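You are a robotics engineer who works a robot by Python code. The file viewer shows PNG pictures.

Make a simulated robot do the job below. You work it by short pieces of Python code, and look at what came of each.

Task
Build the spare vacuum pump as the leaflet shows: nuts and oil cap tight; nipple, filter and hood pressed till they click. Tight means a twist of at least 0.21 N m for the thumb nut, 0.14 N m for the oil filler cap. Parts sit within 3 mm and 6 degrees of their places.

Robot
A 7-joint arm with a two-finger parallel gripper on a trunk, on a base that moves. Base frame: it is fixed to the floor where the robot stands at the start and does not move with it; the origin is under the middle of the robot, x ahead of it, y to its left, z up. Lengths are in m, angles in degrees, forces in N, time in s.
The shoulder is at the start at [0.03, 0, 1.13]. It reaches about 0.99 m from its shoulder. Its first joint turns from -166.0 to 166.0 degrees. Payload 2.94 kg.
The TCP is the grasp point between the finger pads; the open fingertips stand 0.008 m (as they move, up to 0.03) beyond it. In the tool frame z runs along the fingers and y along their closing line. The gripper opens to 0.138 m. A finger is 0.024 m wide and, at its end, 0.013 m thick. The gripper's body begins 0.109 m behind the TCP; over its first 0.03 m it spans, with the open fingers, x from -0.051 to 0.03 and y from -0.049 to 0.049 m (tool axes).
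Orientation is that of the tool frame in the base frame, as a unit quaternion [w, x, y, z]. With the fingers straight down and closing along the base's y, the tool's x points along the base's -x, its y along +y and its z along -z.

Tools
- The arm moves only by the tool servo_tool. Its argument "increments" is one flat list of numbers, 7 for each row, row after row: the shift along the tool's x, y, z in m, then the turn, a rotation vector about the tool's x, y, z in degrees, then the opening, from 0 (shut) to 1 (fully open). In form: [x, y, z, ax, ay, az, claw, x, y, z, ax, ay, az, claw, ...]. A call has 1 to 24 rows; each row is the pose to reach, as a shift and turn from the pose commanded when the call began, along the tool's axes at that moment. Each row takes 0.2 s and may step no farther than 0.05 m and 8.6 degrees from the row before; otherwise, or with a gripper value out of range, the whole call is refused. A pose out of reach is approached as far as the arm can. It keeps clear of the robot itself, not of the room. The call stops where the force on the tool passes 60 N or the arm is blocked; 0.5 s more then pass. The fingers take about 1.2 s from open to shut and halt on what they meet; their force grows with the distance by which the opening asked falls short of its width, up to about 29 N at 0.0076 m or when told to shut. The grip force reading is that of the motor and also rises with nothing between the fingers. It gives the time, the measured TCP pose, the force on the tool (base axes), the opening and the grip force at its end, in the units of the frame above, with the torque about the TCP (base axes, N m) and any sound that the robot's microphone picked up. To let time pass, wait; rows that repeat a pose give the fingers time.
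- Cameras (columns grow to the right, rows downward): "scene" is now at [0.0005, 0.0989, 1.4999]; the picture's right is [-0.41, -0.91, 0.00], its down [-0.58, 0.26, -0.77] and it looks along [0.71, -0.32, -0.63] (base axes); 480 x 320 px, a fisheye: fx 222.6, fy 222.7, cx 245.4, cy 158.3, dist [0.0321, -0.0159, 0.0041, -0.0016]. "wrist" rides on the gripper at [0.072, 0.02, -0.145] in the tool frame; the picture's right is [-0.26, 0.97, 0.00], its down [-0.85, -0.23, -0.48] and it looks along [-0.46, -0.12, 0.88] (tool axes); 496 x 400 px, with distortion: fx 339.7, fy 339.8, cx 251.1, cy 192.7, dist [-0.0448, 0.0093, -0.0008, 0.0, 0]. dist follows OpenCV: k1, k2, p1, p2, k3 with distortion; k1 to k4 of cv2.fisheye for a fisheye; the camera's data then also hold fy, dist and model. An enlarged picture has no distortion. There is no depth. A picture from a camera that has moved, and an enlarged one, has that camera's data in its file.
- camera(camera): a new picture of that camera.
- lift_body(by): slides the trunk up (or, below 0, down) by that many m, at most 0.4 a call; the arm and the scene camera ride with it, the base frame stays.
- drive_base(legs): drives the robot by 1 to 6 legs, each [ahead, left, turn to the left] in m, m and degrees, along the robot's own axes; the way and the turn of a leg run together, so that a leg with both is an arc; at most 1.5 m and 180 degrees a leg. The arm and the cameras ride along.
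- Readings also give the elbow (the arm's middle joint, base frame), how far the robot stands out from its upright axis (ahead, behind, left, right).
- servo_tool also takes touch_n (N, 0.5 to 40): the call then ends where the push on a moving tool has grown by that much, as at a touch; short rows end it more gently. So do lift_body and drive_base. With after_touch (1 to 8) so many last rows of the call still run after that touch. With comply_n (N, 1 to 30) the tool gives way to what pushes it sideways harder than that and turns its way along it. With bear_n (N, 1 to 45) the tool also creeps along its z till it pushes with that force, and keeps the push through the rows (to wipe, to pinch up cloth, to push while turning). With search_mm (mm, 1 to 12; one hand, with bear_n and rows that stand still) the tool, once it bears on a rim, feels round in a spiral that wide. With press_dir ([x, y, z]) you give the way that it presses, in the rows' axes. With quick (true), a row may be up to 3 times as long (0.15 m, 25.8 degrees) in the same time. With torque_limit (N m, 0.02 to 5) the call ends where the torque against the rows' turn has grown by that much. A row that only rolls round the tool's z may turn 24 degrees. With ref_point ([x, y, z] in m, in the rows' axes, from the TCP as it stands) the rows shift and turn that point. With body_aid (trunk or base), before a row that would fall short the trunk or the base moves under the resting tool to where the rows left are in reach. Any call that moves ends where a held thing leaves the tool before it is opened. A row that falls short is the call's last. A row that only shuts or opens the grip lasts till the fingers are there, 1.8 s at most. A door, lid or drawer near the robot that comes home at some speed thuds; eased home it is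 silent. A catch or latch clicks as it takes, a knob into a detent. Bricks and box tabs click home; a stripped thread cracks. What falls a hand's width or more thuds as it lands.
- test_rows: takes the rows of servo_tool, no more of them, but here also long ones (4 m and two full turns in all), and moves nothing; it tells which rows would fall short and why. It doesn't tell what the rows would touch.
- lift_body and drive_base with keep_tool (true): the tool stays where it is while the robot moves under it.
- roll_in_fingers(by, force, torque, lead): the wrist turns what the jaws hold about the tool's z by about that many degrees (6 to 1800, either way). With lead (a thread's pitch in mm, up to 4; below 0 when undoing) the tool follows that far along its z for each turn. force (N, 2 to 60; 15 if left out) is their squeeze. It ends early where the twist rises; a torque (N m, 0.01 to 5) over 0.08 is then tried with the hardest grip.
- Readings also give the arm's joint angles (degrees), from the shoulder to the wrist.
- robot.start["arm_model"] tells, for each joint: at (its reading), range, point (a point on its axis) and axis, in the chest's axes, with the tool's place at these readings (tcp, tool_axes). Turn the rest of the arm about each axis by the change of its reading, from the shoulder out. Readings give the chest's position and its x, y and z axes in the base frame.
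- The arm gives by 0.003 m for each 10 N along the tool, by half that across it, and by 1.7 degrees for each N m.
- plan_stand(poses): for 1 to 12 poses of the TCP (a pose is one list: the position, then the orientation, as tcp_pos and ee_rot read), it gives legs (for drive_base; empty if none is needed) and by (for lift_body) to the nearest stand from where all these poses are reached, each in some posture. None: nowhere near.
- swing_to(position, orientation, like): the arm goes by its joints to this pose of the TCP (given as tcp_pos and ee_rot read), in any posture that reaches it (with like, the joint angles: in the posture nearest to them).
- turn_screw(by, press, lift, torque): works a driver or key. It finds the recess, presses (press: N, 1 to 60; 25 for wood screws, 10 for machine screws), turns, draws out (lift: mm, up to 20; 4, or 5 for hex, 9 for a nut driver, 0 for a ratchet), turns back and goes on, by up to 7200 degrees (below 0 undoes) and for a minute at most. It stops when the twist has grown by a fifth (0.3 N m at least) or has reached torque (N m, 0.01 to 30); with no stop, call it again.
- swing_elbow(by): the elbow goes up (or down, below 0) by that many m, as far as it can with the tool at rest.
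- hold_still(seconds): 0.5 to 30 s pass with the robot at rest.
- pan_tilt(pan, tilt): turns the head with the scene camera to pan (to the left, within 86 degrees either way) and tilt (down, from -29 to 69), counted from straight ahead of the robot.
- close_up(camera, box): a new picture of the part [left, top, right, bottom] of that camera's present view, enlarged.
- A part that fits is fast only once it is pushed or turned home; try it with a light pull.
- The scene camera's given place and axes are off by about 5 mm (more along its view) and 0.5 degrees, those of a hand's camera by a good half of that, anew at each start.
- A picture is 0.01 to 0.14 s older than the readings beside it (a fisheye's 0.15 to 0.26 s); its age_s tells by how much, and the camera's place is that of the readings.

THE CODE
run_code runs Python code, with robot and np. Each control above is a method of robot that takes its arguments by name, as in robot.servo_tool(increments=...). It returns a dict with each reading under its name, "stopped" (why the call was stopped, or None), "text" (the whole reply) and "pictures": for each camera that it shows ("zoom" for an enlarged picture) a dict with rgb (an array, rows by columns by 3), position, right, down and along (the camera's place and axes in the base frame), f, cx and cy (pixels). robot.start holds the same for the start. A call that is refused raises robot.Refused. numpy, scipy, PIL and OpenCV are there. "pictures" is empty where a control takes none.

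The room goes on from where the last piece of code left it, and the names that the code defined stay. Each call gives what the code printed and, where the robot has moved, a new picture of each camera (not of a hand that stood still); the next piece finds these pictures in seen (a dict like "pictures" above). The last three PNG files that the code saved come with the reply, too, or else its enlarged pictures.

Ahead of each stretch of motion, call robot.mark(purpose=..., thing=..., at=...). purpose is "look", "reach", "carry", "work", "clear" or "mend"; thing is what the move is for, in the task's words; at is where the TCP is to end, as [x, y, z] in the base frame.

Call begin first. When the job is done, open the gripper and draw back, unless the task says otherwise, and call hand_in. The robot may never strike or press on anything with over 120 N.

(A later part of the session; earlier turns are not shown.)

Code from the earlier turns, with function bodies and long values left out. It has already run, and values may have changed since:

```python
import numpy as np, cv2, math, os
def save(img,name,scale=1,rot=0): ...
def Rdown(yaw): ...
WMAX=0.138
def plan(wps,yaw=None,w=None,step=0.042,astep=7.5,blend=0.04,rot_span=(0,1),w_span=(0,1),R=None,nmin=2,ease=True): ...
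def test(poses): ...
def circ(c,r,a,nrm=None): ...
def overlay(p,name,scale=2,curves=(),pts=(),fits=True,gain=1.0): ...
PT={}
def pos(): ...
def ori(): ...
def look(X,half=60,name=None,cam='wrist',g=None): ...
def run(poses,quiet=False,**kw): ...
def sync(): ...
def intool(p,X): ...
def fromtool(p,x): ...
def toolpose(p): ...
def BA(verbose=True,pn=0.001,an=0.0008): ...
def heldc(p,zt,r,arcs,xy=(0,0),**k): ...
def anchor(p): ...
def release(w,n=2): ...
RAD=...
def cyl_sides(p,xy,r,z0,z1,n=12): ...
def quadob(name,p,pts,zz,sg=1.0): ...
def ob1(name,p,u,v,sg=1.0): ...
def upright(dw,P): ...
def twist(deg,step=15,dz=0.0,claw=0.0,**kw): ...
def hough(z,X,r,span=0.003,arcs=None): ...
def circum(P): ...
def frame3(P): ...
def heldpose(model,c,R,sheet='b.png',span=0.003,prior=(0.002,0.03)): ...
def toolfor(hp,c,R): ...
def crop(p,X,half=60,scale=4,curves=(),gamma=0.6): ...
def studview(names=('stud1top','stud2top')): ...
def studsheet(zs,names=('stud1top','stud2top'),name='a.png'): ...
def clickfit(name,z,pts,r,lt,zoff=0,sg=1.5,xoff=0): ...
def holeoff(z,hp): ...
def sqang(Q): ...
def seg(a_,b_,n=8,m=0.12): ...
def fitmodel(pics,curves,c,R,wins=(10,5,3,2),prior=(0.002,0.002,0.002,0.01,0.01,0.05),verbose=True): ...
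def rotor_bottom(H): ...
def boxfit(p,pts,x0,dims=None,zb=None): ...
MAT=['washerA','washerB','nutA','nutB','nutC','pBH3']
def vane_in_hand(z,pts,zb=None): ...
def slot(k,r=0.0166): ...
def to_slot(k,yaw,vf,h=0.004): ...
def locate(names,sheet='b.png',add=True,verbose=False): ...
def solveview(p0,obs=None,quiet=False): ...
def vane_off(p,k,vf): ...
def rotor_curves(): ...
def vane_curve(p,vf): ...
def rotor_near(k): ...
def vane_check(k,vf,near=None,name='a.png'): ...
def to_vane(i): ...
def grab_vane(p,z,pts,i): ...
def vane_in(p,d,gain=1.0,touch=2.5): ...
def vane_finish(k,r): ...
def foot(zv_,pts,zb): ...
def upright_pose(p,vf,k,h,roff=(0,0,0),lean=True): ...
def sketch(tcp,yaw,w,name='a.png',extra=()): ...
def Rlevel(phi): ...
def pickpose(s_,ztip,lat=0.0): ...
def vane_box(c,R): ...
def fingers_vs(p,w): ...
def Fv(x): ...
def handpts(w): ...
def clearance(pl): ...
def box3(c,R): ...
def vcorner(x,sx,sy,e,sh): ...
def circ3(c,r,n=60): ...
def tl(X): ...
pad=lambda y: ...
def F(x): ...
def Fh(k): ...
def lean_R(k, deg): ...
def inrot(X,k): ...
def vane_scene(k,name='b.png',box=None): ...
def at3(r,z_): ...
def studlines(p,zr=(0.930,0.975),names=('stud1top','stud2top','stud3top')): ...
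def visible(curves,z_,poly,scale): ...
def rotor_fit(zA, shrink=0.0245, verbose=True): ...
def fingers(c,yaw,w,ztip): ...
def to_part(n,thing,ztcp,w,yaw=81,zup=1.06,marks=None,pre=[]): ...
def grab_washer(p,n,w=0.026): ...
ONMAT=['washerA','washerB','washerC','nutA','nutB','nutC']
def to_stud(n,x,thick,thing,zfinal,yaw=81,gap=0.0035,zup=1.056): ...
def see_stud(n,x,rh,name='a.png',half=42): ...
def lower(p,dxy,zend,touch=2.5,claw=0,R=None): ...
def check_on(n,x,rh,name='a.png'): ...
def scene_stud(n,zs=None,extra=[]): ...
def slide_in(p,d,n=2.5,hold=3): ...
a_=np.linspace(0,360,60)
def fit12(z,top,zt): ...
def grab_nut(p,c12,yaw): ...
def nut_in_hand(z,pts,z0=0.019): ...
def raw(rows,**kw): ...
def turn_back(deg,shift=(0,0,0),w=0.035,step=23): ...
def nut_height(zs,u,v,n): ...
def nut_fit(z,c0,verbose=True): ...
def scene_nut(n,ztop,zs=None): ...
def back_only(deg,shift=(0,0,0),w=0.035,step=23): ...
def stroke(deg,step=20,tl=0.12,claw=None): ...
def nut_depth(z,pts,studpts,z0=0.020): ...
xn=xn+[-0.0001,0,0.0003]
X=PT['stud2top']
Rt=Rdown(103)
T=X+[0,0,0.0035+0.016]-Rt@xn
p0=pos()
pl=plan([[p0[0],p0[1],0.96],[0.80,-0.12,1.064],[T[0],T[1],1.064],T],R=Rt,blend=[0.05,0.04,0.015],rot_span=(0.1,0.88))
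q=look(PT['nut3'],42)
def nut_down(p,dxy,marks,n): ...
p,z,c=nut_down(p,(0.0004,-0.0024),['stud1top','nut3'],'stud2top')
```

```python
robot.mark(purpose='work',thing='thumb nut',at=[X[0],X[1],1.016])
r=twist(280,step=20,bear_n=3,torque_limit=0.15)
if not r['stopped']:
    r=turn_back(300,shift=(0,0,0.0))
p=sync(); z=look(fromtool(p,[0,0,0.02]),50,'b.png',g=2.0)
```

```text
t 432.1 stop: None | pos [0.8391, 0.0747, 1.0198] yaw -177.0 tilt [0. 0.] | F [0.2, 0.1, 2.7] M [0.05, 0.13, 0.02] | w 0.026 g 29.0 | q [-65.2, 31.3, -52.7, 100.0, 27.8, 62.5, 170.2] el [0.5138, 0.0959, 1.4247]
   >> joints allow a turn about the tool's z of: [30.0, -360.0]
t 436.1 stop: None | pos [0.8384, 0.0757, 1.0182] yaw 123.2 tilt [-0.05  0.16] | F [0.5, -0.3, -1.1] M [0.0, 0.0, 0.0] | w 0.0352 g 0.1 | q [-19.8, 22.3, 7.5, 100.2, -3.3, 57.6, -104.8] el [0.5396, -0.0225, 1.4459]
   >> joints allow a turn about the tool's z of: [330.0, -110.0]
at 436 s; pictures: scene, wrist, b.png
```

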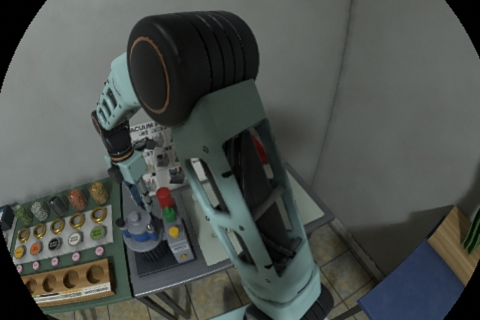

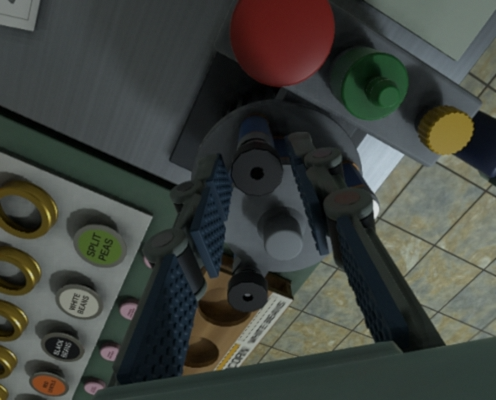

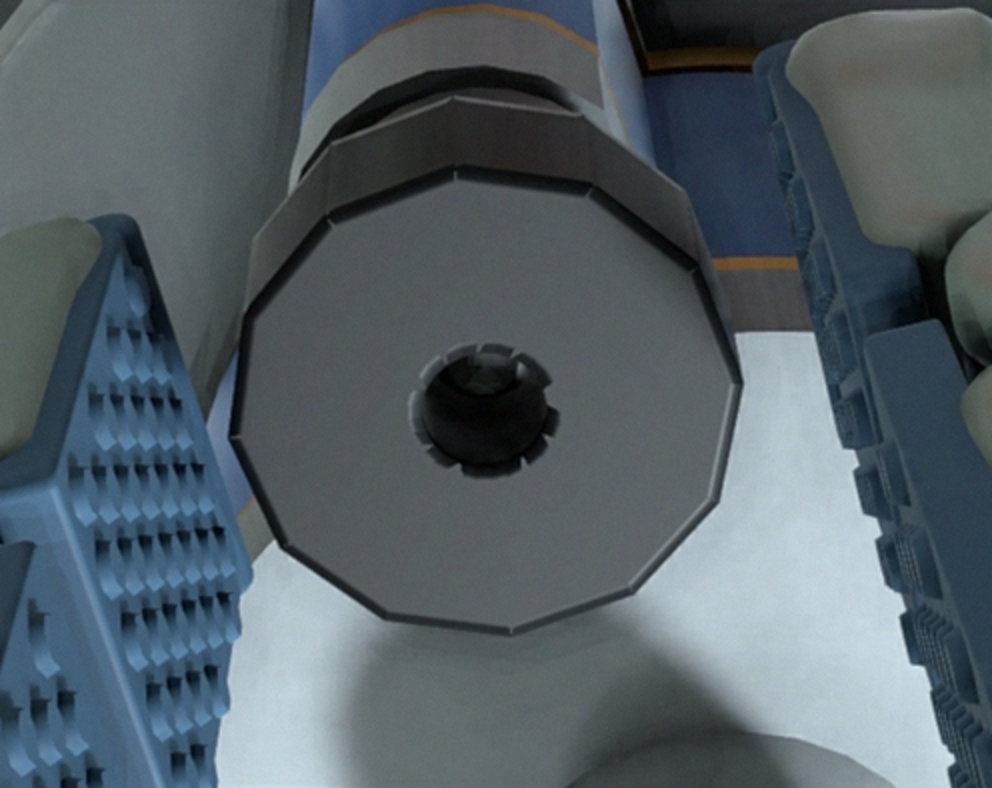

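```python
xq,dep=nut_depth(z,[(0,455,166),(1,590,184),(2,697,263),(3,743,384),(4,718,502),(5,631,594),(6,512,636),(7,383,618),(8,280,547),(9,230,438),(10,245,315),(11,326,212)],[(460,385),(484,396),(508,387)],z0=0.0183)
r=stroke(300,step=21.5)
for k in range(2):
    if r['stopped']: break
    r=turn_back(300,shift=(0,0,0.0008)); r=stroke(300,step=21.5)
if not r['stopped']: r=turn_back(300,shift=(0,0,0.0008))
p=sync(); z=look(fromtool(p,[0,0,0.02]),50,'b.png',g=2.0)
```

```text
[ 0.28 -0.52 17.58] 8.262252800199699 [-0.1  0.2  1.   0.6  0.3  1.2 -0.2 -1.2 -0.2 -0.4  0.9 -0.6 -0.3 -0.5  0.2  0.3 -0.  -0.  -1.  -0.7 -0.6 -0.2  0.2  1.3 -0.7]
stud tip under nut top, mm 6.68 [-0.14  0.05  0.07]
t 436.9 stop: None | pos [0.8387, 0.0748, 1.0184] yaw 123.3 tilt [0.11 0.2 ] | F [-0.3, 0.8, 0.3] M [-0.03, -0.01, 0.01] | w 0.0276 g 14.0 | q [-19.8, 22.3, 7.5, 100.2, -3.3, 57.5, -104.9] el [0.5417, -0.0204, 1.4471]
   >> mean force: [0.46, 0.45, -0.03]
   >> joints allow a turn about the tool's z of: [330.0, -110.0]
t 440.5 stop: None | pos [0.8389, 0.0757, 1.0166] yaw -176.7 tilt [0.11 0.23] | F [-1.0, 0.3, -0.4] M [0.06, -0.01, -0.05] | w 0.0276 g 13.9 | q [-66.2, 32.0, -54.2, 100.3, 29.1, 62.8, 168.9] el [0.5122, 0.1009, 1.4185]
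   >> joints allow a turn about the tool's z of: [30.0, -360.0]
t 444.5 stop: None | pos [0.8389, 0.0751, 1.0178] yaw 123.2 tilt [ 0.2  -0.11] | F [0.7, 0.0, 0.6] M [-0.02, -0.03, -0.04] | w 0.0346 g 0.1 | q [-20.8, 22.3, 6.2, 100.1, -2.9, 57.6, -105.2] el [0.5384, -0.0197, 1.4497]
   >> joints allow a turn about the tool's z of: [330.0, -110.0]
t 445.9 stop: None | pos [0.839, 0.0752, 1.0178] yaw 123.2 tilt [ 0.2  -0.11] | F [1.5, 0.3, 3.2] M [0.01, 0.03, 0.0] | w 0.0277 g 14.0 | q [-20.9, 22.3, 6.2, 100.1, -2.8, 57.6, -105.2] el [0.5384, -0.0197, 1.4497]
   >> mean force: [0.17, 0.2, 0.17]
   >> joints allow a turn about the tool's z of: [330.0, -110.0]
t 449.4 stop: None | pos [0.8386, 0.0761, 1.0175] yaw -176.9 tilt [ 0.23 -0.11] | F [-0.4, -1.1, -0.2] M [0.07, 0.0, -0.07] | w 0.0277 g 14.4 | q [-66.9, 32.7, -55.4, 100.2, 29.8, 63.0, 168.6] el [0.5153, 0.107, 1.4205]
   >> joints allow a turn about the tool's z of: [30.0, -360.0]
t 453.3 stop: None | pos [0.839, 0.0749, 1.016] yaw 123.5 tilt [ 0. -0.] | F [0.6, 0.0, 0.7] M [-0.03, -0.02, 0.0] | w 0.0351 g 0.2 | q [-20.4, 22.6, 6.8, 100.1, -3.1, 57.5, -105.3] el [0.5396, -0.0211, 1.4471]
   >> joints allow a turn about the tool's z of: [330.0, -110.0]
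t 454.0 stop: None | pos [0.8388, 0.0744, 1.0159] yaw 123.1 tilt [0.05 0.1 ] | F [0.6, 0.0, 0.0] M [-0.04, 0.04, -0.01] | w 0.026 g 8.2 | q [-20.4, 22.5, 6.7, 100.1, -3.0, 57.5, -104.9] el [0.5396, -0.0211, 1.4471]
   >> mean force: [0.32, 0.21, -0.13]
   >> joints allow a turn about the tool's z of: [330.0, -110.0]
t 457.7 stop: None | pos [0.8379, 0.0749, 1.0163] yaw -176.7 tilt [ 0.24 -0.22] | F [-1.1, -0.4, -0.7] M [0.04, 0.01, -0.04] | w 0.026 g 8.0 | q [-66.8, 32.7, -55.0, 100.4, 29.8, 62.6, 168.6] el [0.5135, 0.1036, 1.4211]
   >> joints allow a turn about the tool's z of: [30.0, -360.0]
t 462.0 stop: None | pos [0.8375, 0.0755, 1.017] yaw 123.0 tilt [ 0. -0.] | F [-0.4, 0.6, -0.2] M [-0.01, 0.02, 0.0] | w 0.0343 g 0.1 | q [-22.0, 22.4, 4.7, 100.2, -2.2, 57.5, -105.6] el [0.539, -0.016, 1.4462]
   >> joints allow a turn about the tool's z of: [330.0, -110.0]
at 462 s; pictures: scene, wrist, b.png
```

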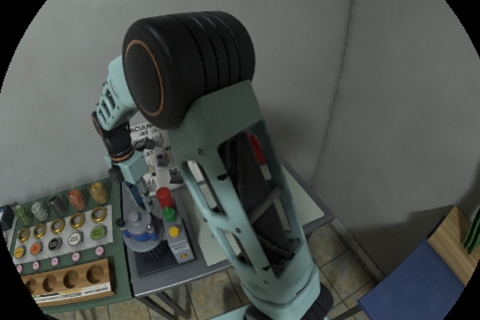

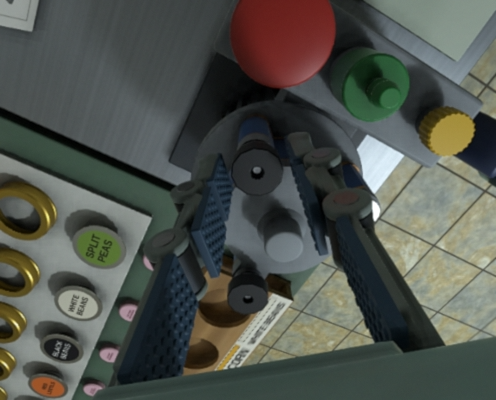

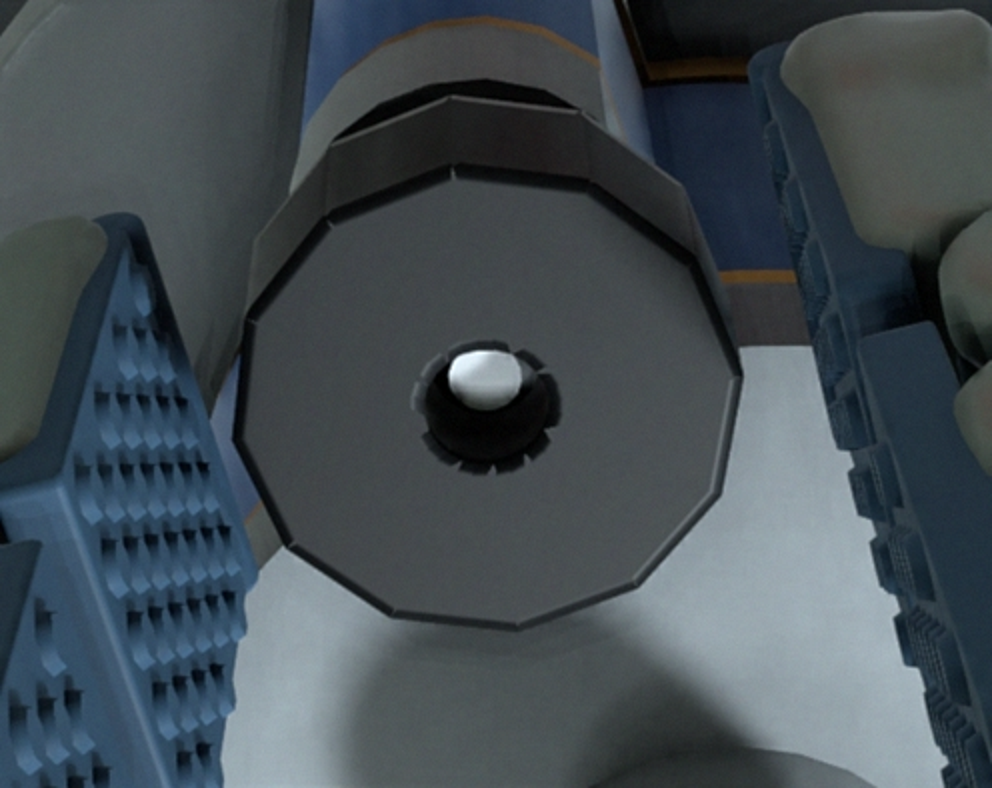

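```python
xq,dep=nut_depth(z,[(0,452,164),(1,588,179),(2,696,257),(3,744,376),(4,721,494),(5,637,586),(6,519,631),(7,389,616),(8,284,546),(9,233,440),(10,246,318),(11,326,212)],[(448,378),(459,401),(485,411),(510,401),(521,378)],z0=0.0183)
print('degrees left',(dep-0.0036)/0.00103*360)
```

```text
[ 0.21 -0.42 18.11] 7.169116261335155 [ 0.   0.1  0.6  0.8  0.1  0.8 -0.3 -1.   0.1 -0.2  0.7  0.2 -0.5 -0.2  0.5  0.2  0.8  0.4 -0.8 -1.2 -0.6 -1.1 -0.5  1.3 -0.2]
stud tip under nut top, mm 4.17 [ 0.07  0.02  0.01 -0.03 -0.01]
degrees left 199.92422887276578
at 462 s; pictures: none, as the robot has not moved
```

```python
def finish_nut(fast,total):
    cl=0.0215/WMAX
    r=raw([[0,0,0,0,0,0,cl]])
    an=list(np.linspace(0,fast,int(math.ceil(fast/21.5))+1)[1:])
    while an[-1]<total and len(an)<24: an.append(an[-1]+10)
    r=raw([[0,0,0,0,0,a,cl] for a in an],torque_limit=0.12)
    if not r['stopped']: print('NO CONTACT YET'); return r
    r=raw([[0,0,0,0,0,0,0]])
    r=raw([[0,0,0,0,0,3*k,0] for k in range(1,21)],torque_limit=0.32)
    print([l for l in r['text'].split('\n') if 'sound' in l.lower() or 'heard' in l.lower()]); return r
r=back_only(30)
r=finish_nut(190,330)
```

```text
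t 462.8 stop: None | pos [0.84, 0.0745, 1.0144] yaw 153.4 tilt [-0.14 -0.09] | F [0.6, 0.5, -0.1] M [-0.01, -0.01, 0.02] | w 0.0343 g 0.0 | q [-17.0, 22.9, 11.0, 100.2, -5.2, 57.5, -133.5] el [0.5448, -0.028, 1.4474]
   >> joints allow a turn about the tool's z of: [360.0, -80.0]
t 463.9 stop: None | pos [0.8402, 0.0749, 1.0143] yaw 153.4 tilt [-0.14 -0.09] | F [0.0, -0.3, 0.9] M [0.05, 0.03, 0.02] | w 0.0273 g 17.4 | q [-17.0, 22.9, 11.0, 100.2, -5.1, 57.4, -133.5] el [0.5426, -0.0301, 1.4464]
   >> mean force: [0.14, 0.49, -0.15]
   >> joints allow a turn about the tool's z of: [360.0, -80.0]
t 468.6 stop: stopped in row 20: the torque grew by the amount asked; the commanded pose is now the measured one | pos [0.839, 0.0768, 1.0136] yaw -125.7 tilt [0.2 0.1] | F [-0.3, 1.0, -0.8] M [-0.03, 0.0, -0.06] | w 0.0262 g 12.4 | q [-58.6, 28.3, -42.8, 100.3, 21.9, 59.9, 123.7] el [0.5212, 0.071, 1.4356]
   >> joints allow a turn about the tool's z of: [80.0, -360.0]
   >> stopped in row 20: the torque grew by the amount asked; the commanded pose is now the measured one
t 469.2 stop: None | pos [0.8389, 0.0769, 1.0136] yaw -125.6 tilt [ 0.15 -0.05] | F [-1.2, 1.0, -0.8] M [0.01, 0.1, 0.05] | w 0.0262 g 28.3 | q [-58.6, 28.3, -42.8, 100.3, 21.8, 60.0, 123.7] el [0.5212, 0.071, 1.4356]
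   >> mean force: [-0.47, 0.68, 0.23]
   >> joints allow a turn about the tool's z of: [80.0, -360.0]
t 475.0 stop: stopped in row 11: the torque grew by the amount asked; the commanded pose is now the measured one | pos [0.8392, 0.0766, 1.0136] yaw -154.0 tilt [ 0.03 -0.11] | F [0.6, 2.0, -0.2] M [-0.09, 0.07, -0.18] | w 0.0262 g 28.3 | q [-62.6, 30.5, -48.7, 100.1, 25.7, 61.3, 149.1] el [0.5191, 0.0918, 1.4278]
   >> joints allow a turn about the tool's z of: [50.0, -350.0]
   >> stopped in row 11: the torque grew by the amount asked; the commanded pose is now the measured one
[]
at 475 s; pictures: scene, wrist
```

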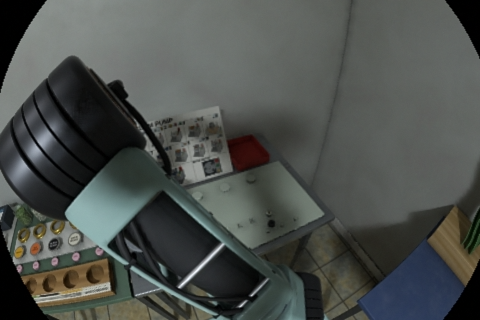

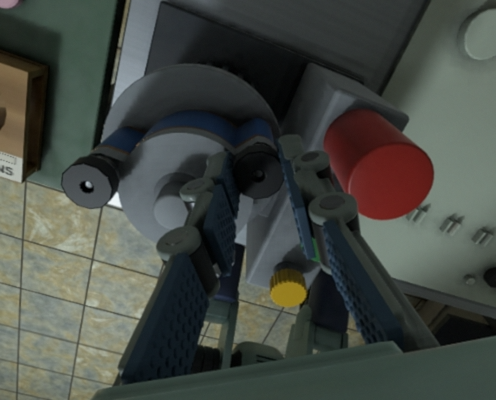

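```python
r=raw([[0,0,0,0,0,a,0] for a in (2,4,5,5,5,5)])
print(r['text'])
```

```text
t 476.2 stop: None | pos [0.8392, 0.0765, 1.0136] yaw -158.1 tilt [ 0.02 -0.11] | F [2.4, 1.9, -0.3] M [0.03, 0.11, 0.28] | w 0.0262 g 28.3 | q [-63.2, 30.7, -49.6, 100.2, 26.2, 61.4, 152.7] el [0.519, 0.0916, 1.4251]
   >> mean force: [2.32, 2.02, -0.19]
   >> joints allow a turn about the tool's z of: [40.0, -360.0]
clock: 476.2
tcp_pos: [0.8392, 0.0765, 1.0136]
ee_rot: [0.001, 0.982, 0.19, 0.0]
wrist_force: [2.4, 1.9, -0.3]
mean force: [2.32, 2.02, -0.19]
moment: [0.03, 0.11, 0.28]
gripper_width: 0.0262
grip_force: 28.3
joint angles: [-63.2, 30.7, -49.6, 100.2, 26.2, 61.4, 152.7]
elbow: [0.519, 0.0916, 1.4251]
joints allow a turn about the tool's z of: [40.0, -360.0]
trunk travel left (down, up): [-0.348, 0.105]
robot x, y, heading: [0.3463, -0.0522, -10.0]
stands out: [0.558, 0.283, 0.283, 0.283]
chest position: [0.3456, -0.0508, 1.1275]
chest axes: [[0.9845, -0.1751, -0.0004], [0.1751, 0.9845, -0.0004], [0.0004, 0.0003, 1.0]]
head pan, tilt: [-24.2, 39.3]
at 476 s; pictures: scene, wrist
```

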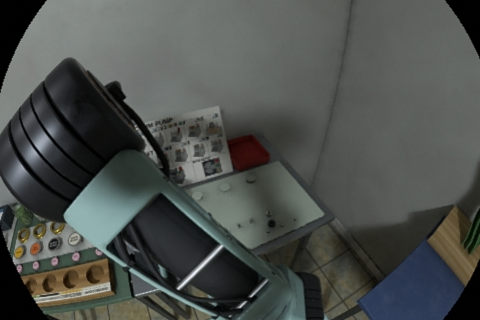

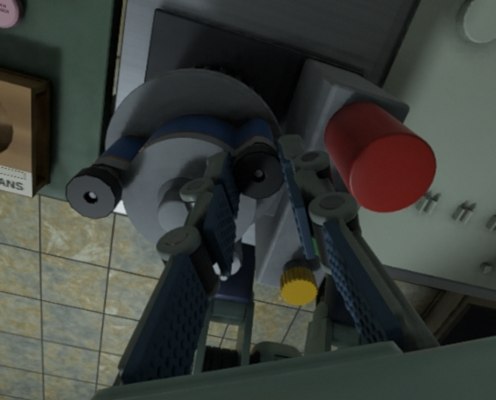

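```python
r=raw([[0,0,0,0,0,a,0] for a in (2,3.5,3.5,3.5)])
m=r['moment'][2] if 'moment' in r else None
robot.mark(purpose='clear',thing='thumb nut',at=list(pos()+[0,0,0.045]))
if m is not None and m>0.27:
    r=raw([[0,0,0,0,0,0,0.036/WMAX]])
    p=sync(); z=look(fromtool(p,[0,0,0.02]),50,'b.png',g=2.0)
```

```text
t 477.1 stop: None | pos [0.8393, 0.0764, 1.0135] yaw -161.7 tilt [ 0.13 -0.09] | F [1.5, 0.7, 0.9] M [-0.04, -0.08, 0.29] | w 0.0262 g 28.3 | q [-63.6, 31.0, -50.3, 100.2, 26.8, 61.6, 155.8] el [0.5132, 0.0951, 1.4249]
   >> mean force: [1.35, 0.79, 0.03]
   >> joints allow a turn about the tool's z of: [40.0, -360.0]
t 477.7 stop: None | pos [0.8392, 0.0763, 1.0135] yaw -162.2 tilt [-0.1  -0.13] | F [0.7, -0.2, 0.3] M [0.01, -0.01, 0.01] | w 0.0359 g 0.0 | q [-63.7, 31.1, -50.4, 100.2, 26.9, 61.6, 156.2] el [0.5132, 0.0951, 1.4249]
   >> mean force: [0.32, -0.21, -0.35]
   >> joints allow a turn about the tool's z of: [40.0, -360.0]
at 478 s; pictures: scene, wrist, b.png
```

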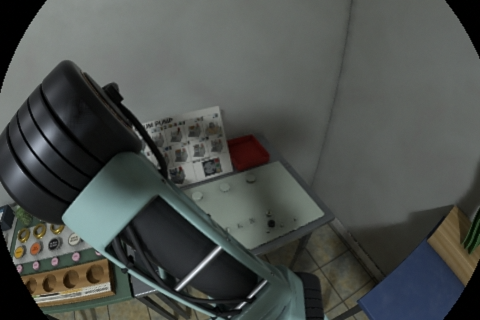

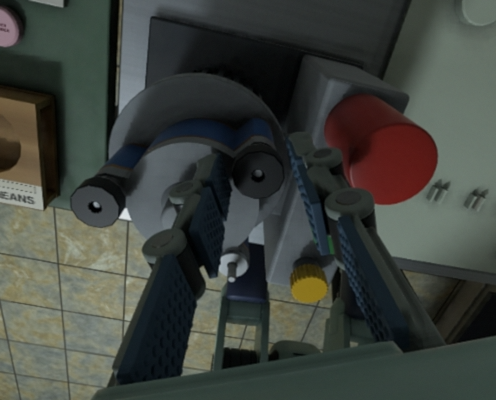

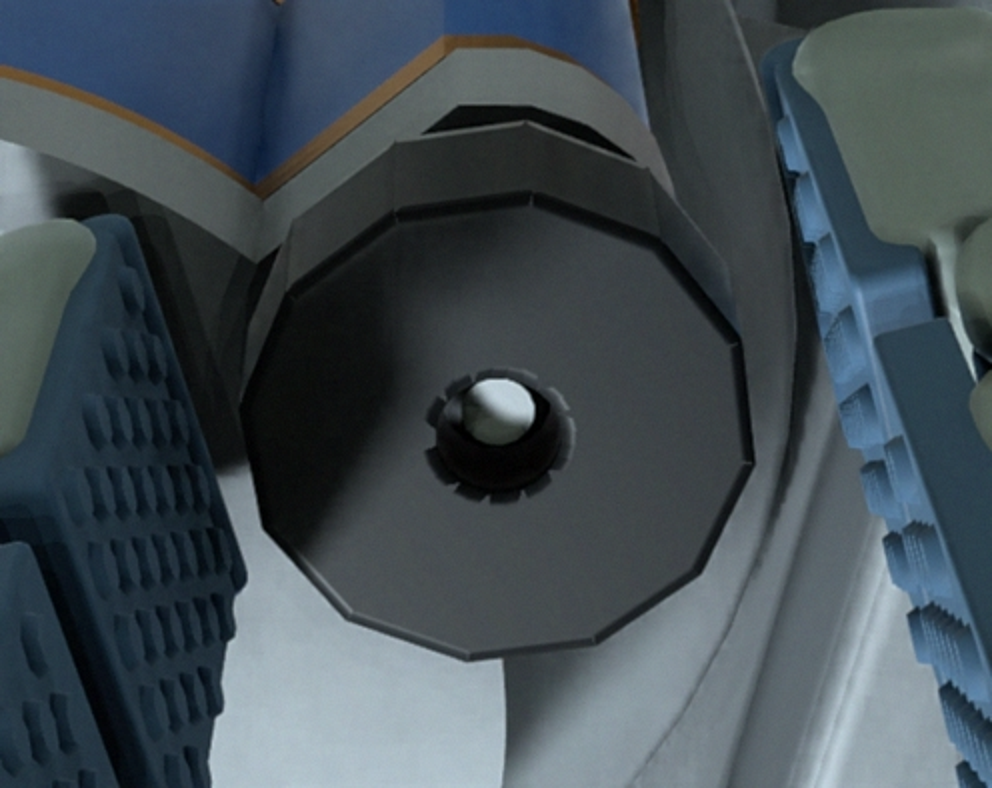

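```python
xq,dep=nut_depth(z,[(0,531,191),(1,660,239),(2,740,342),(3,755,463),(4,703,572),(5,597,645),(6,468,661),(7,347,619),(8,262,526),(9,241,408),(10,286,293),(11,395,211)],[(463,412),(474,436),(499,446),(524,436),(536,412)],z0=0.017)
X=PT['nutC']; p0=pos(); G=np.array([X[0],X[1],0.843])
pl=plan([[p0[0],p0[1],1.062],[0.775,-0.085,1.058],[X[0],X[1],0.93],G],yaw=-25,w=0.042,w_span=(0.2,0.7),rot_span=(0.1,0.9),blend=[0.02,0.045,0.03],astep=8.3)
print(len(pl)); test(pl)
robot.mark(purpose='reach',thing='thumb nut',at=list(G))
r=run(pl)
p=locate(['nutC'],sheet=None); print('part in tool',np.round(intool(p,X)*1e3,2)); z=look(X,50,'a.png')
save(scene_nut('stud2top',0.9975),'c.png')
```

```text
[-0.87 -0.03 16.4 ] 21.487238876877083 [ 0.5  0.7  0.   0.6  0.7 -1.   0.2 -0.6 -0.8  0.2 -0.3 -0.5 -0.1 -0.1 -0.2 -0.1  0.5  0.8 -0.5  0.1  0.5 -0.6 -0.5  0.3 -0.6]
stud tip under nut top, mm 3.38 [-0.09 -0.08  0.02  0.03  0.1 ]
23
every row is in reach
t 482.6 stop: None | pos [0.6677, -0.2904, 0.8433] yaw -25.2 tilt [0.14 0.09] | F [0.3, 1.8, 0.9] M [-0.02, 0.03, -0.05] | w 0.0415 g 0.1 | q [7.1, 31.9, -24.6, 127.6, 30.6, 26.1, -41.1] el [0.5771, -0.1331, 1.4159]
   >> joints allow a turn about the tool's z of: [250.0, -220.0]
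  marks ['nutC']
view: tool [ 0.6679 -0.2908  0.8448] yaw -25.09 tilt [0.13 0.13] corr mm [-0.16  0.54  0.04] sd [0.16 0.17 1.  ] res [0.]
part in tool [-0.4   0.28 21.93]
at 483 s; pictures: scene, wrist, s.png, a.png, c.png
```

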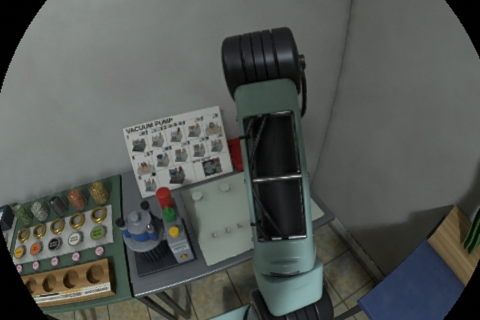

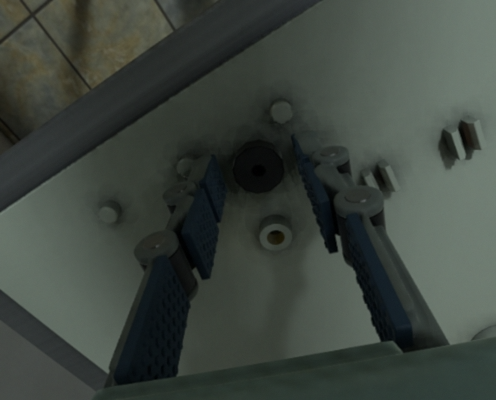

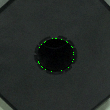

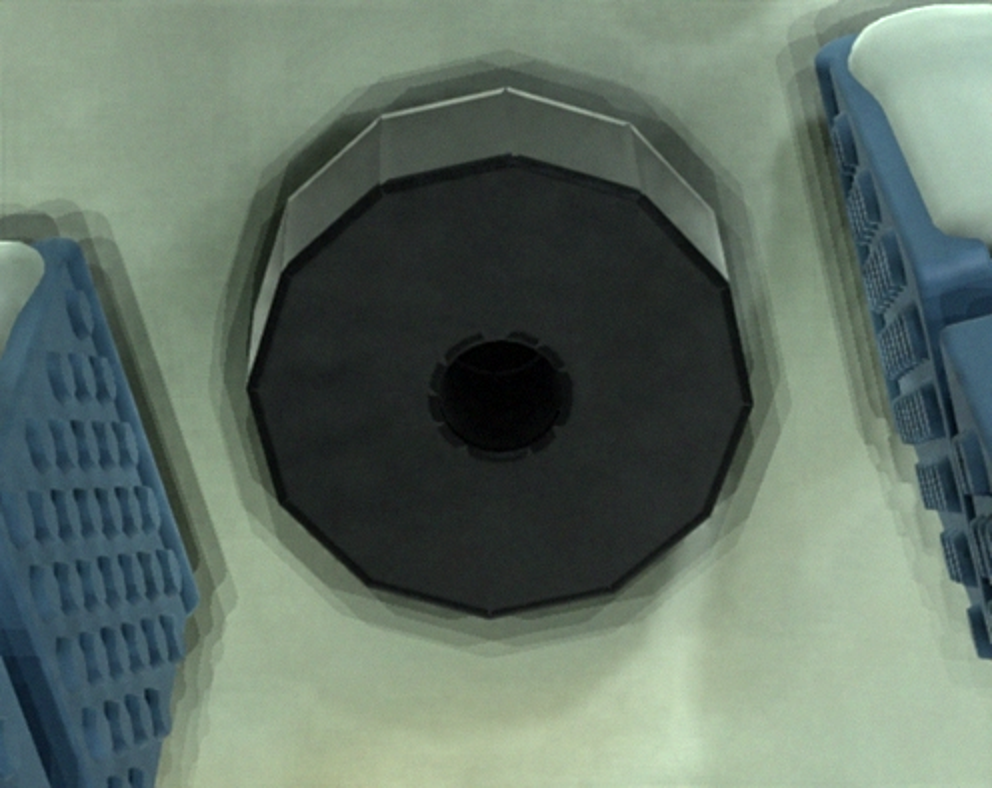

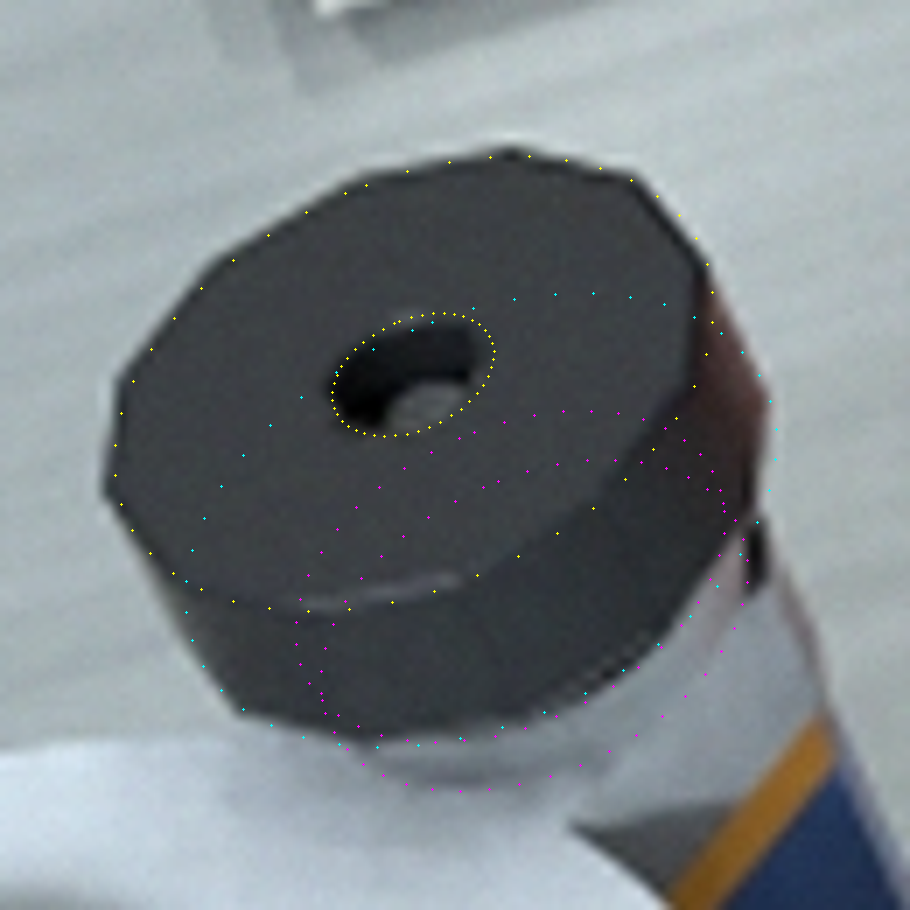

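```python
anchor(p); tg=np.array([X[0],X[1],0.8422]); R=Rdown(-26.5)
r=run([((pos()+tg)/2,R,0.033/WMAX),(tg,R,0.032/WMAX),(tg,R,0)])
p=sync(); z=look(X,50,'a.png',g=2.0)
```

```text
t 483.7 stop: None | pos [0.6689, -0.2896, 0.8408] yaw -26.6 tilt [0.16 0.2 ] | F [0.1, 0.0, 0.5] M [0.0, -0.02, -0.01] | w 0.0267 g 29.2 | q [7.1, 32.5, -24.5, 127.2, 31.2, 25.9, -40.2] el [0.5803, -0.1332, 1.4175]
   >> joints allow a turn about the tool's z of: [240.0, -220.0]
at 484 s; pictures: scene, wrist, a.png
```

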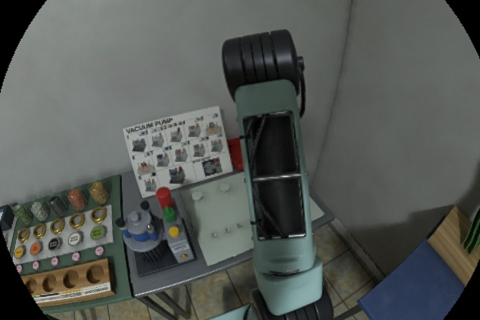

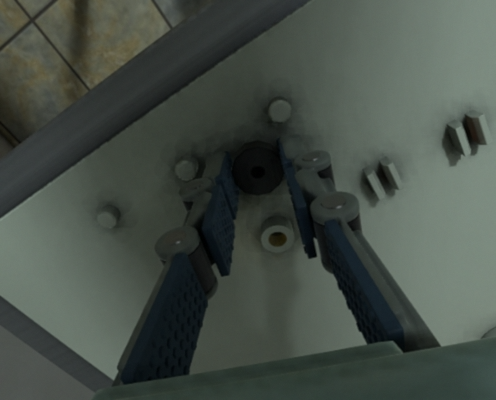

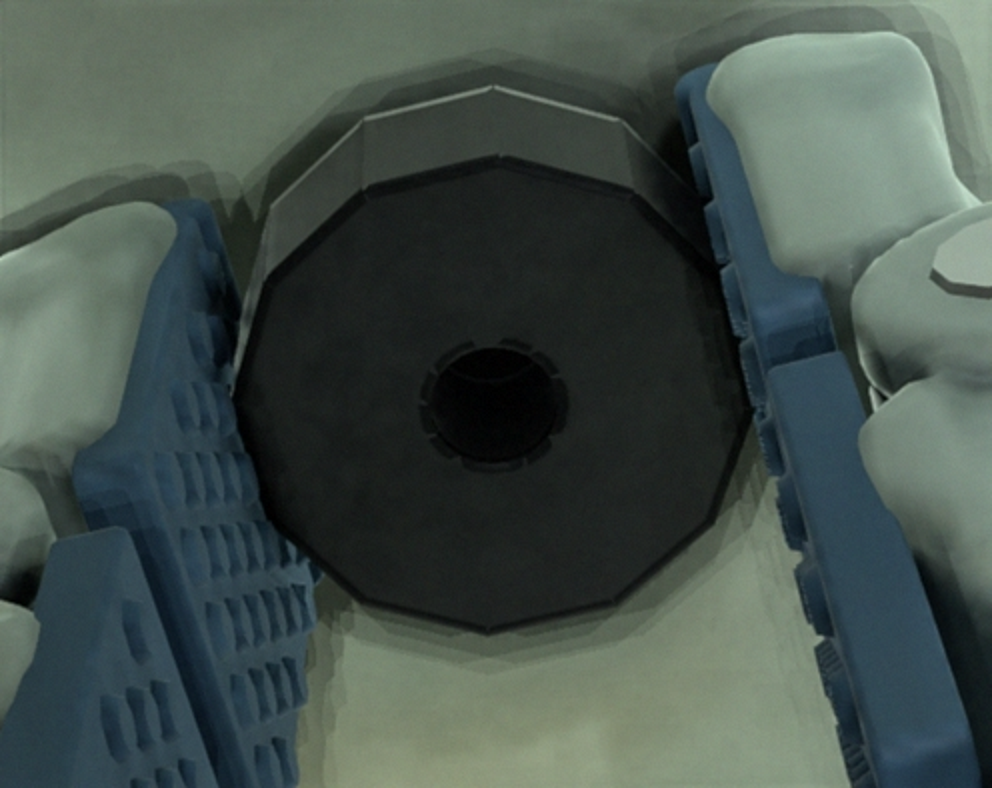

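```python
xn=nut_in_hand(z,[(0,499,154),(1,634,190),(3,752,410),(4,714,524),(5,617,601),(6,489,635),(7,361,601),(9,233,401),(10,267,279),(11,363,188)],z0=0.0188)
xn=xn+[-0.0001,0,0.0003]
PT['nut2']=np.array([*PT['stud2top'][:2],0.9975]); RAD['nut2']=0.0033
X=PT['stud1top']; Rt=Rdown(127); T=X+[0,0,0.0035+0.016]-Rt@xn; p0=pos()
pl=plan([[p0[0],p0[1],0.96],[0.715,-0.11,1.062],[T[0],T[1],1.062],T],R=Rt,blend=[0.05,0.04,0.015],rot_span=(0.05,0.95),astep=8.4); print(len(pl)); test(pl)
robot.mark(purpose='carry',thing='thumb nut',at=[X[0],X[1],1.016])
r=run(pl)
p=locate(['nut2','nut3'],sheet='b.png',verbose=True); c=fromtool(p,xn); print('nut - stud',np.round((c-X)*1e3,2))
z=look(c-[0,0,0.012],50)
overlay(z,'a.png',gain=1.5,curves=[circ(c,0.0033,a_),circ([X[0]+0.0007,X[1],0.9815],0.010,a_),circ(X,0.002,a_)])
zs3=look(X+[0,0,0.0],18,'c.png',cam='scene')
```

```text
[ 0.47  0.07 18.25] 15.680963543860639 [ 0.3  0.9 -0.2  0.8  1.4 -1.9 -0.5 -0.7 -0.8  1.8 -0.4 -1.   0.6  0.3 -0.3 -0.5 -0.5  0.   0.4  0.2 -0.6]
23
every row is in reach
t 488.8 stop: None | pos [0.7646, 0.0875, 1.0291] yaw 126.9 tilt [0.05 0.1 ] | F [-0.3, -0.4, -0.2] M [-0.02, -0.01, -0.04] | w 0.0267 g 29.1 | q [-27.3, 11.9, 3.3, 112.8, -0.8, 55.1, -106.0] el [0.4747, -0.0243, 1.4738]
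   >> joints allow a turn about the tool's z of: [290.0, -70.0]
   nut2 d 6.77 inl 0.85 sc 0.79 dxy [-0.22  1.69] 
   nut3 d 6.80 inl 0.98 sc 0.93 dxy [-0.33  1.68] 
  marks ['nut2', 'nut3']
view: tool [0.7655 0.0868 1.0301] yaw 126.93 tilt [0.12 0.16] corr mm [ 0.38 -1.45 -0.69] sd [0.17 0.18 0.22] res [0.5 0.5]
nut - stud [ 1.18 -1.07 17.76]
at 489 s; pictures: scene, wrist, b.png, a.png, c.png
```

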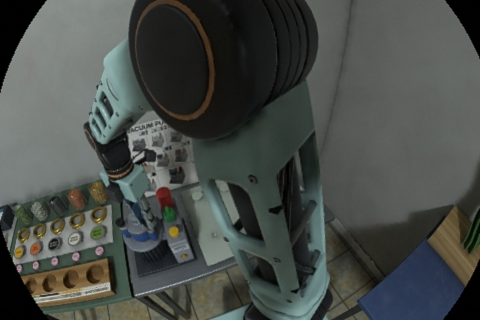

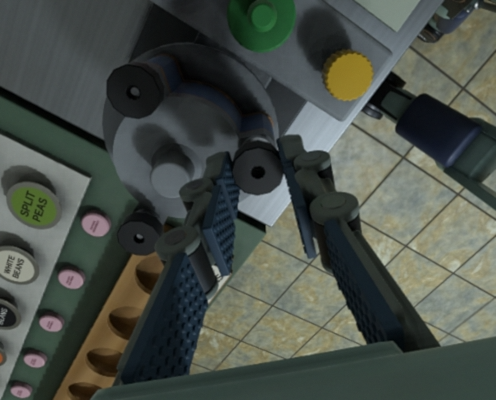

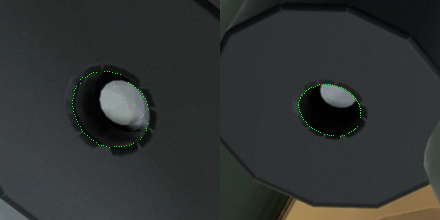

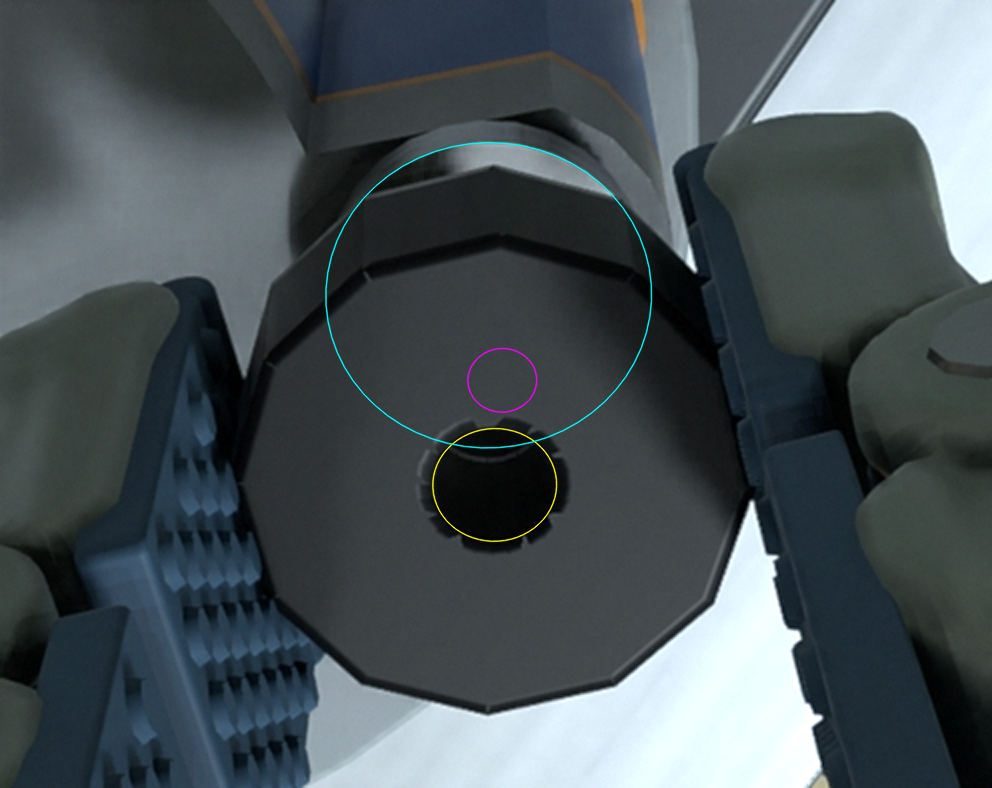

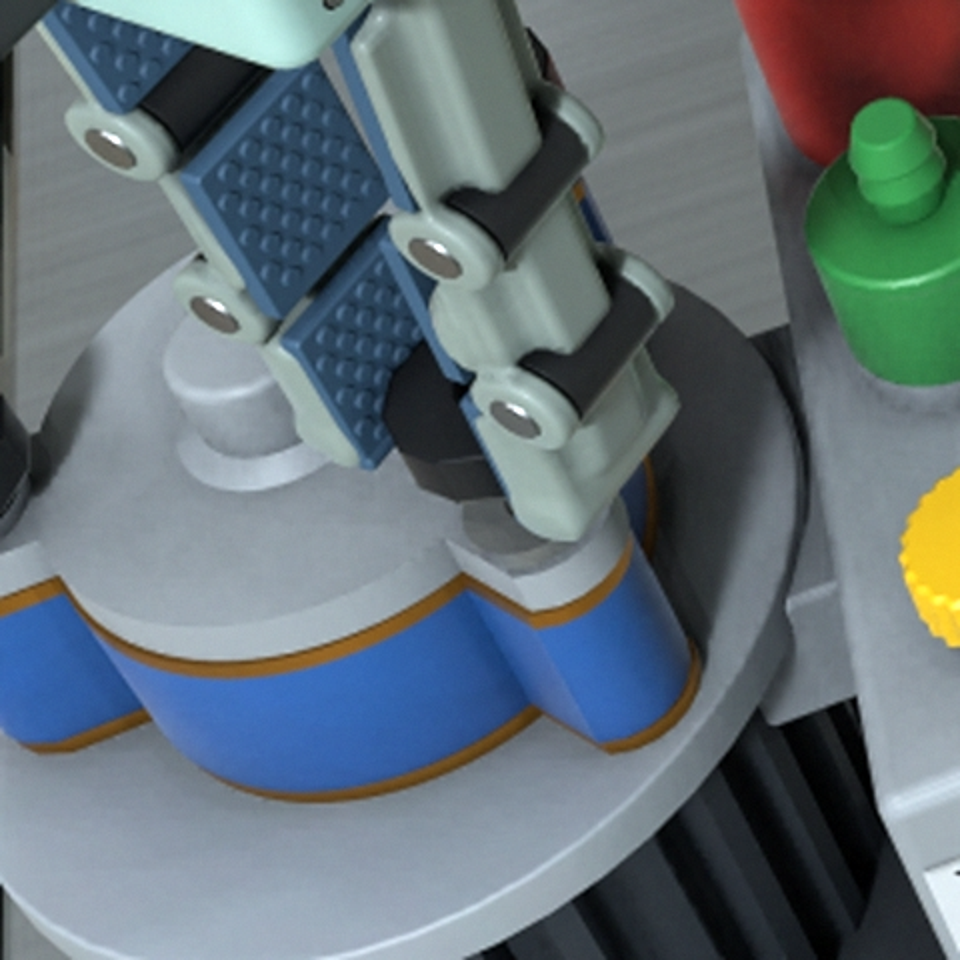

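```python
p,z,c=nut_down(p,(-0.0015,0.0012),['nut2','nut3'],'stud1top')
```

```text
t 490.9 stop: stopped in row 7: the force on the tool changed by as much as was asked; the commanded pose now lies on the row's line, as far along as the tool got | pos [0.7633, 0.0885, 1.018] yaw 126.9 tilt [ 0.05 -0.15] | F [0.6, -0.4, -0.4] M [-0.02, 0.05, 0.02] | w 0.0267 g 28.8 | q [-30.6, 12.8, -0.2, 113.8, 0.0, 53.4, -106.6] el [0.4796, -0.0175, 1.4748]
   >> joints allow a turn about the tool's z of: [330.0, -70.0]
   >> stopped in row 7: the force on the tool changed by as much as was asked; the commanded pose now lies on the row's line, as far along as the tool got
  marks ['nut2', 'nut3']
view: tool [0.7643 0.0879 1.0195] yaw 126.99 tilt [0.06 0.08] corr mm [-0.31  0.06 -0.  ] sd [0.16 0.17 0.2 ] res [0.3 0.3]
nut - stud [-0.03  0.04  7.2 ]
at 491 s; pictures: scene, wrist, s.png, a.png
```

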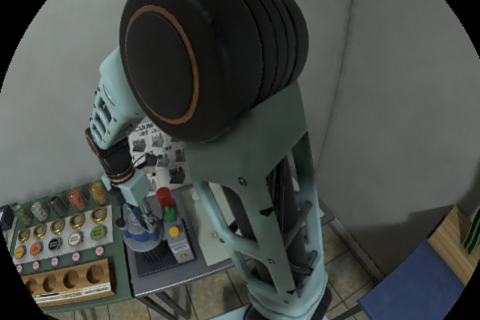

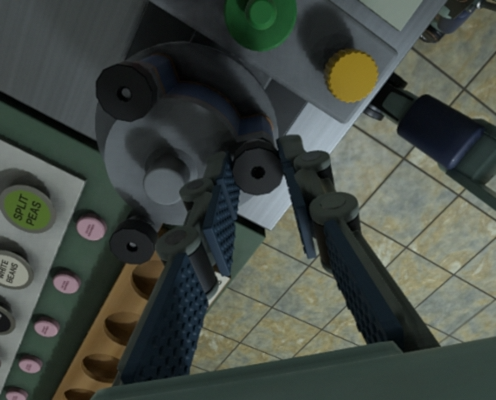

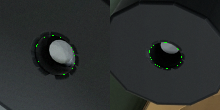

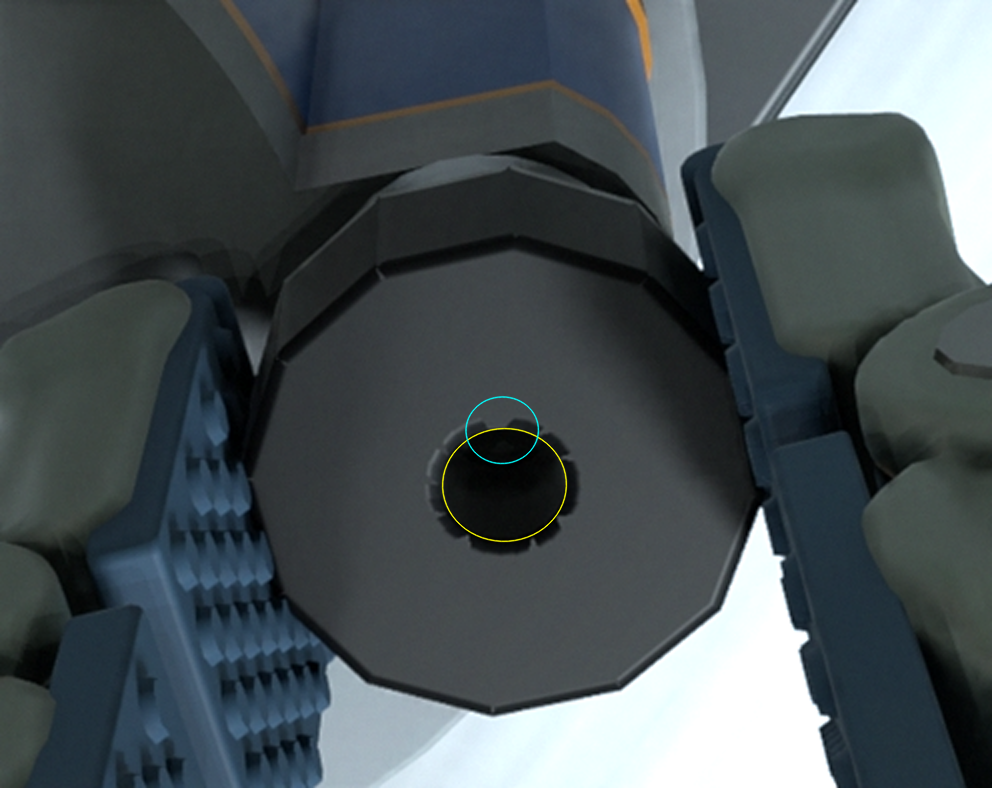

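```python
robot.mark(purpose='work',thing='thumb nut',at=[X[0],X[1],1.016])
r=twist(300,step=21.5,bear_n=3,torque_limit=0.15,ref_point=[0.0004,0,0])
if not r['stopped']:
    r=turn_back(300,shift=(0.0003,0,0.0))
p=sync(); z=look(fromtool(p,[0,0,0.02]),50,'b.png',g=2.0)
```

```text
t 494.5 stop: None | pos [0.7632, 0.0875, 1.0172] yaw -173.5 tilt [0.11 0.01] | F [0.4, -2.1, -2.6] M [0.09, 0.06, 0.01] | w 0.0259 g 28.7 | q [-80.0, 21.6, -59.0, 114.1, 22.2, 56.4, 173.5] el [0.4513, 0.0755, 1.4556]
   >> joints allow a turn about the tool's z of: [30.0, -360.0]
t 498.4 stop: None | pos [0.7643, 0.089, 1.0187] yaw 127.2 tilt [-0.05 -0.1 ] | F [-0.3, 0.4, 0.2] M [-0.02, 0.0, 0.01] | w 0.035 g 0.2 | q [-36.7, 13.2, -7.1, 113.5, 2.0, 53.6, -108.7] el [0.4764, -0.0061, 1.4706]
   >> joints allow a turn about the tool's z of: [330.0, -70.0]
at 498 s; pictures: scene, wrist, b.png
```

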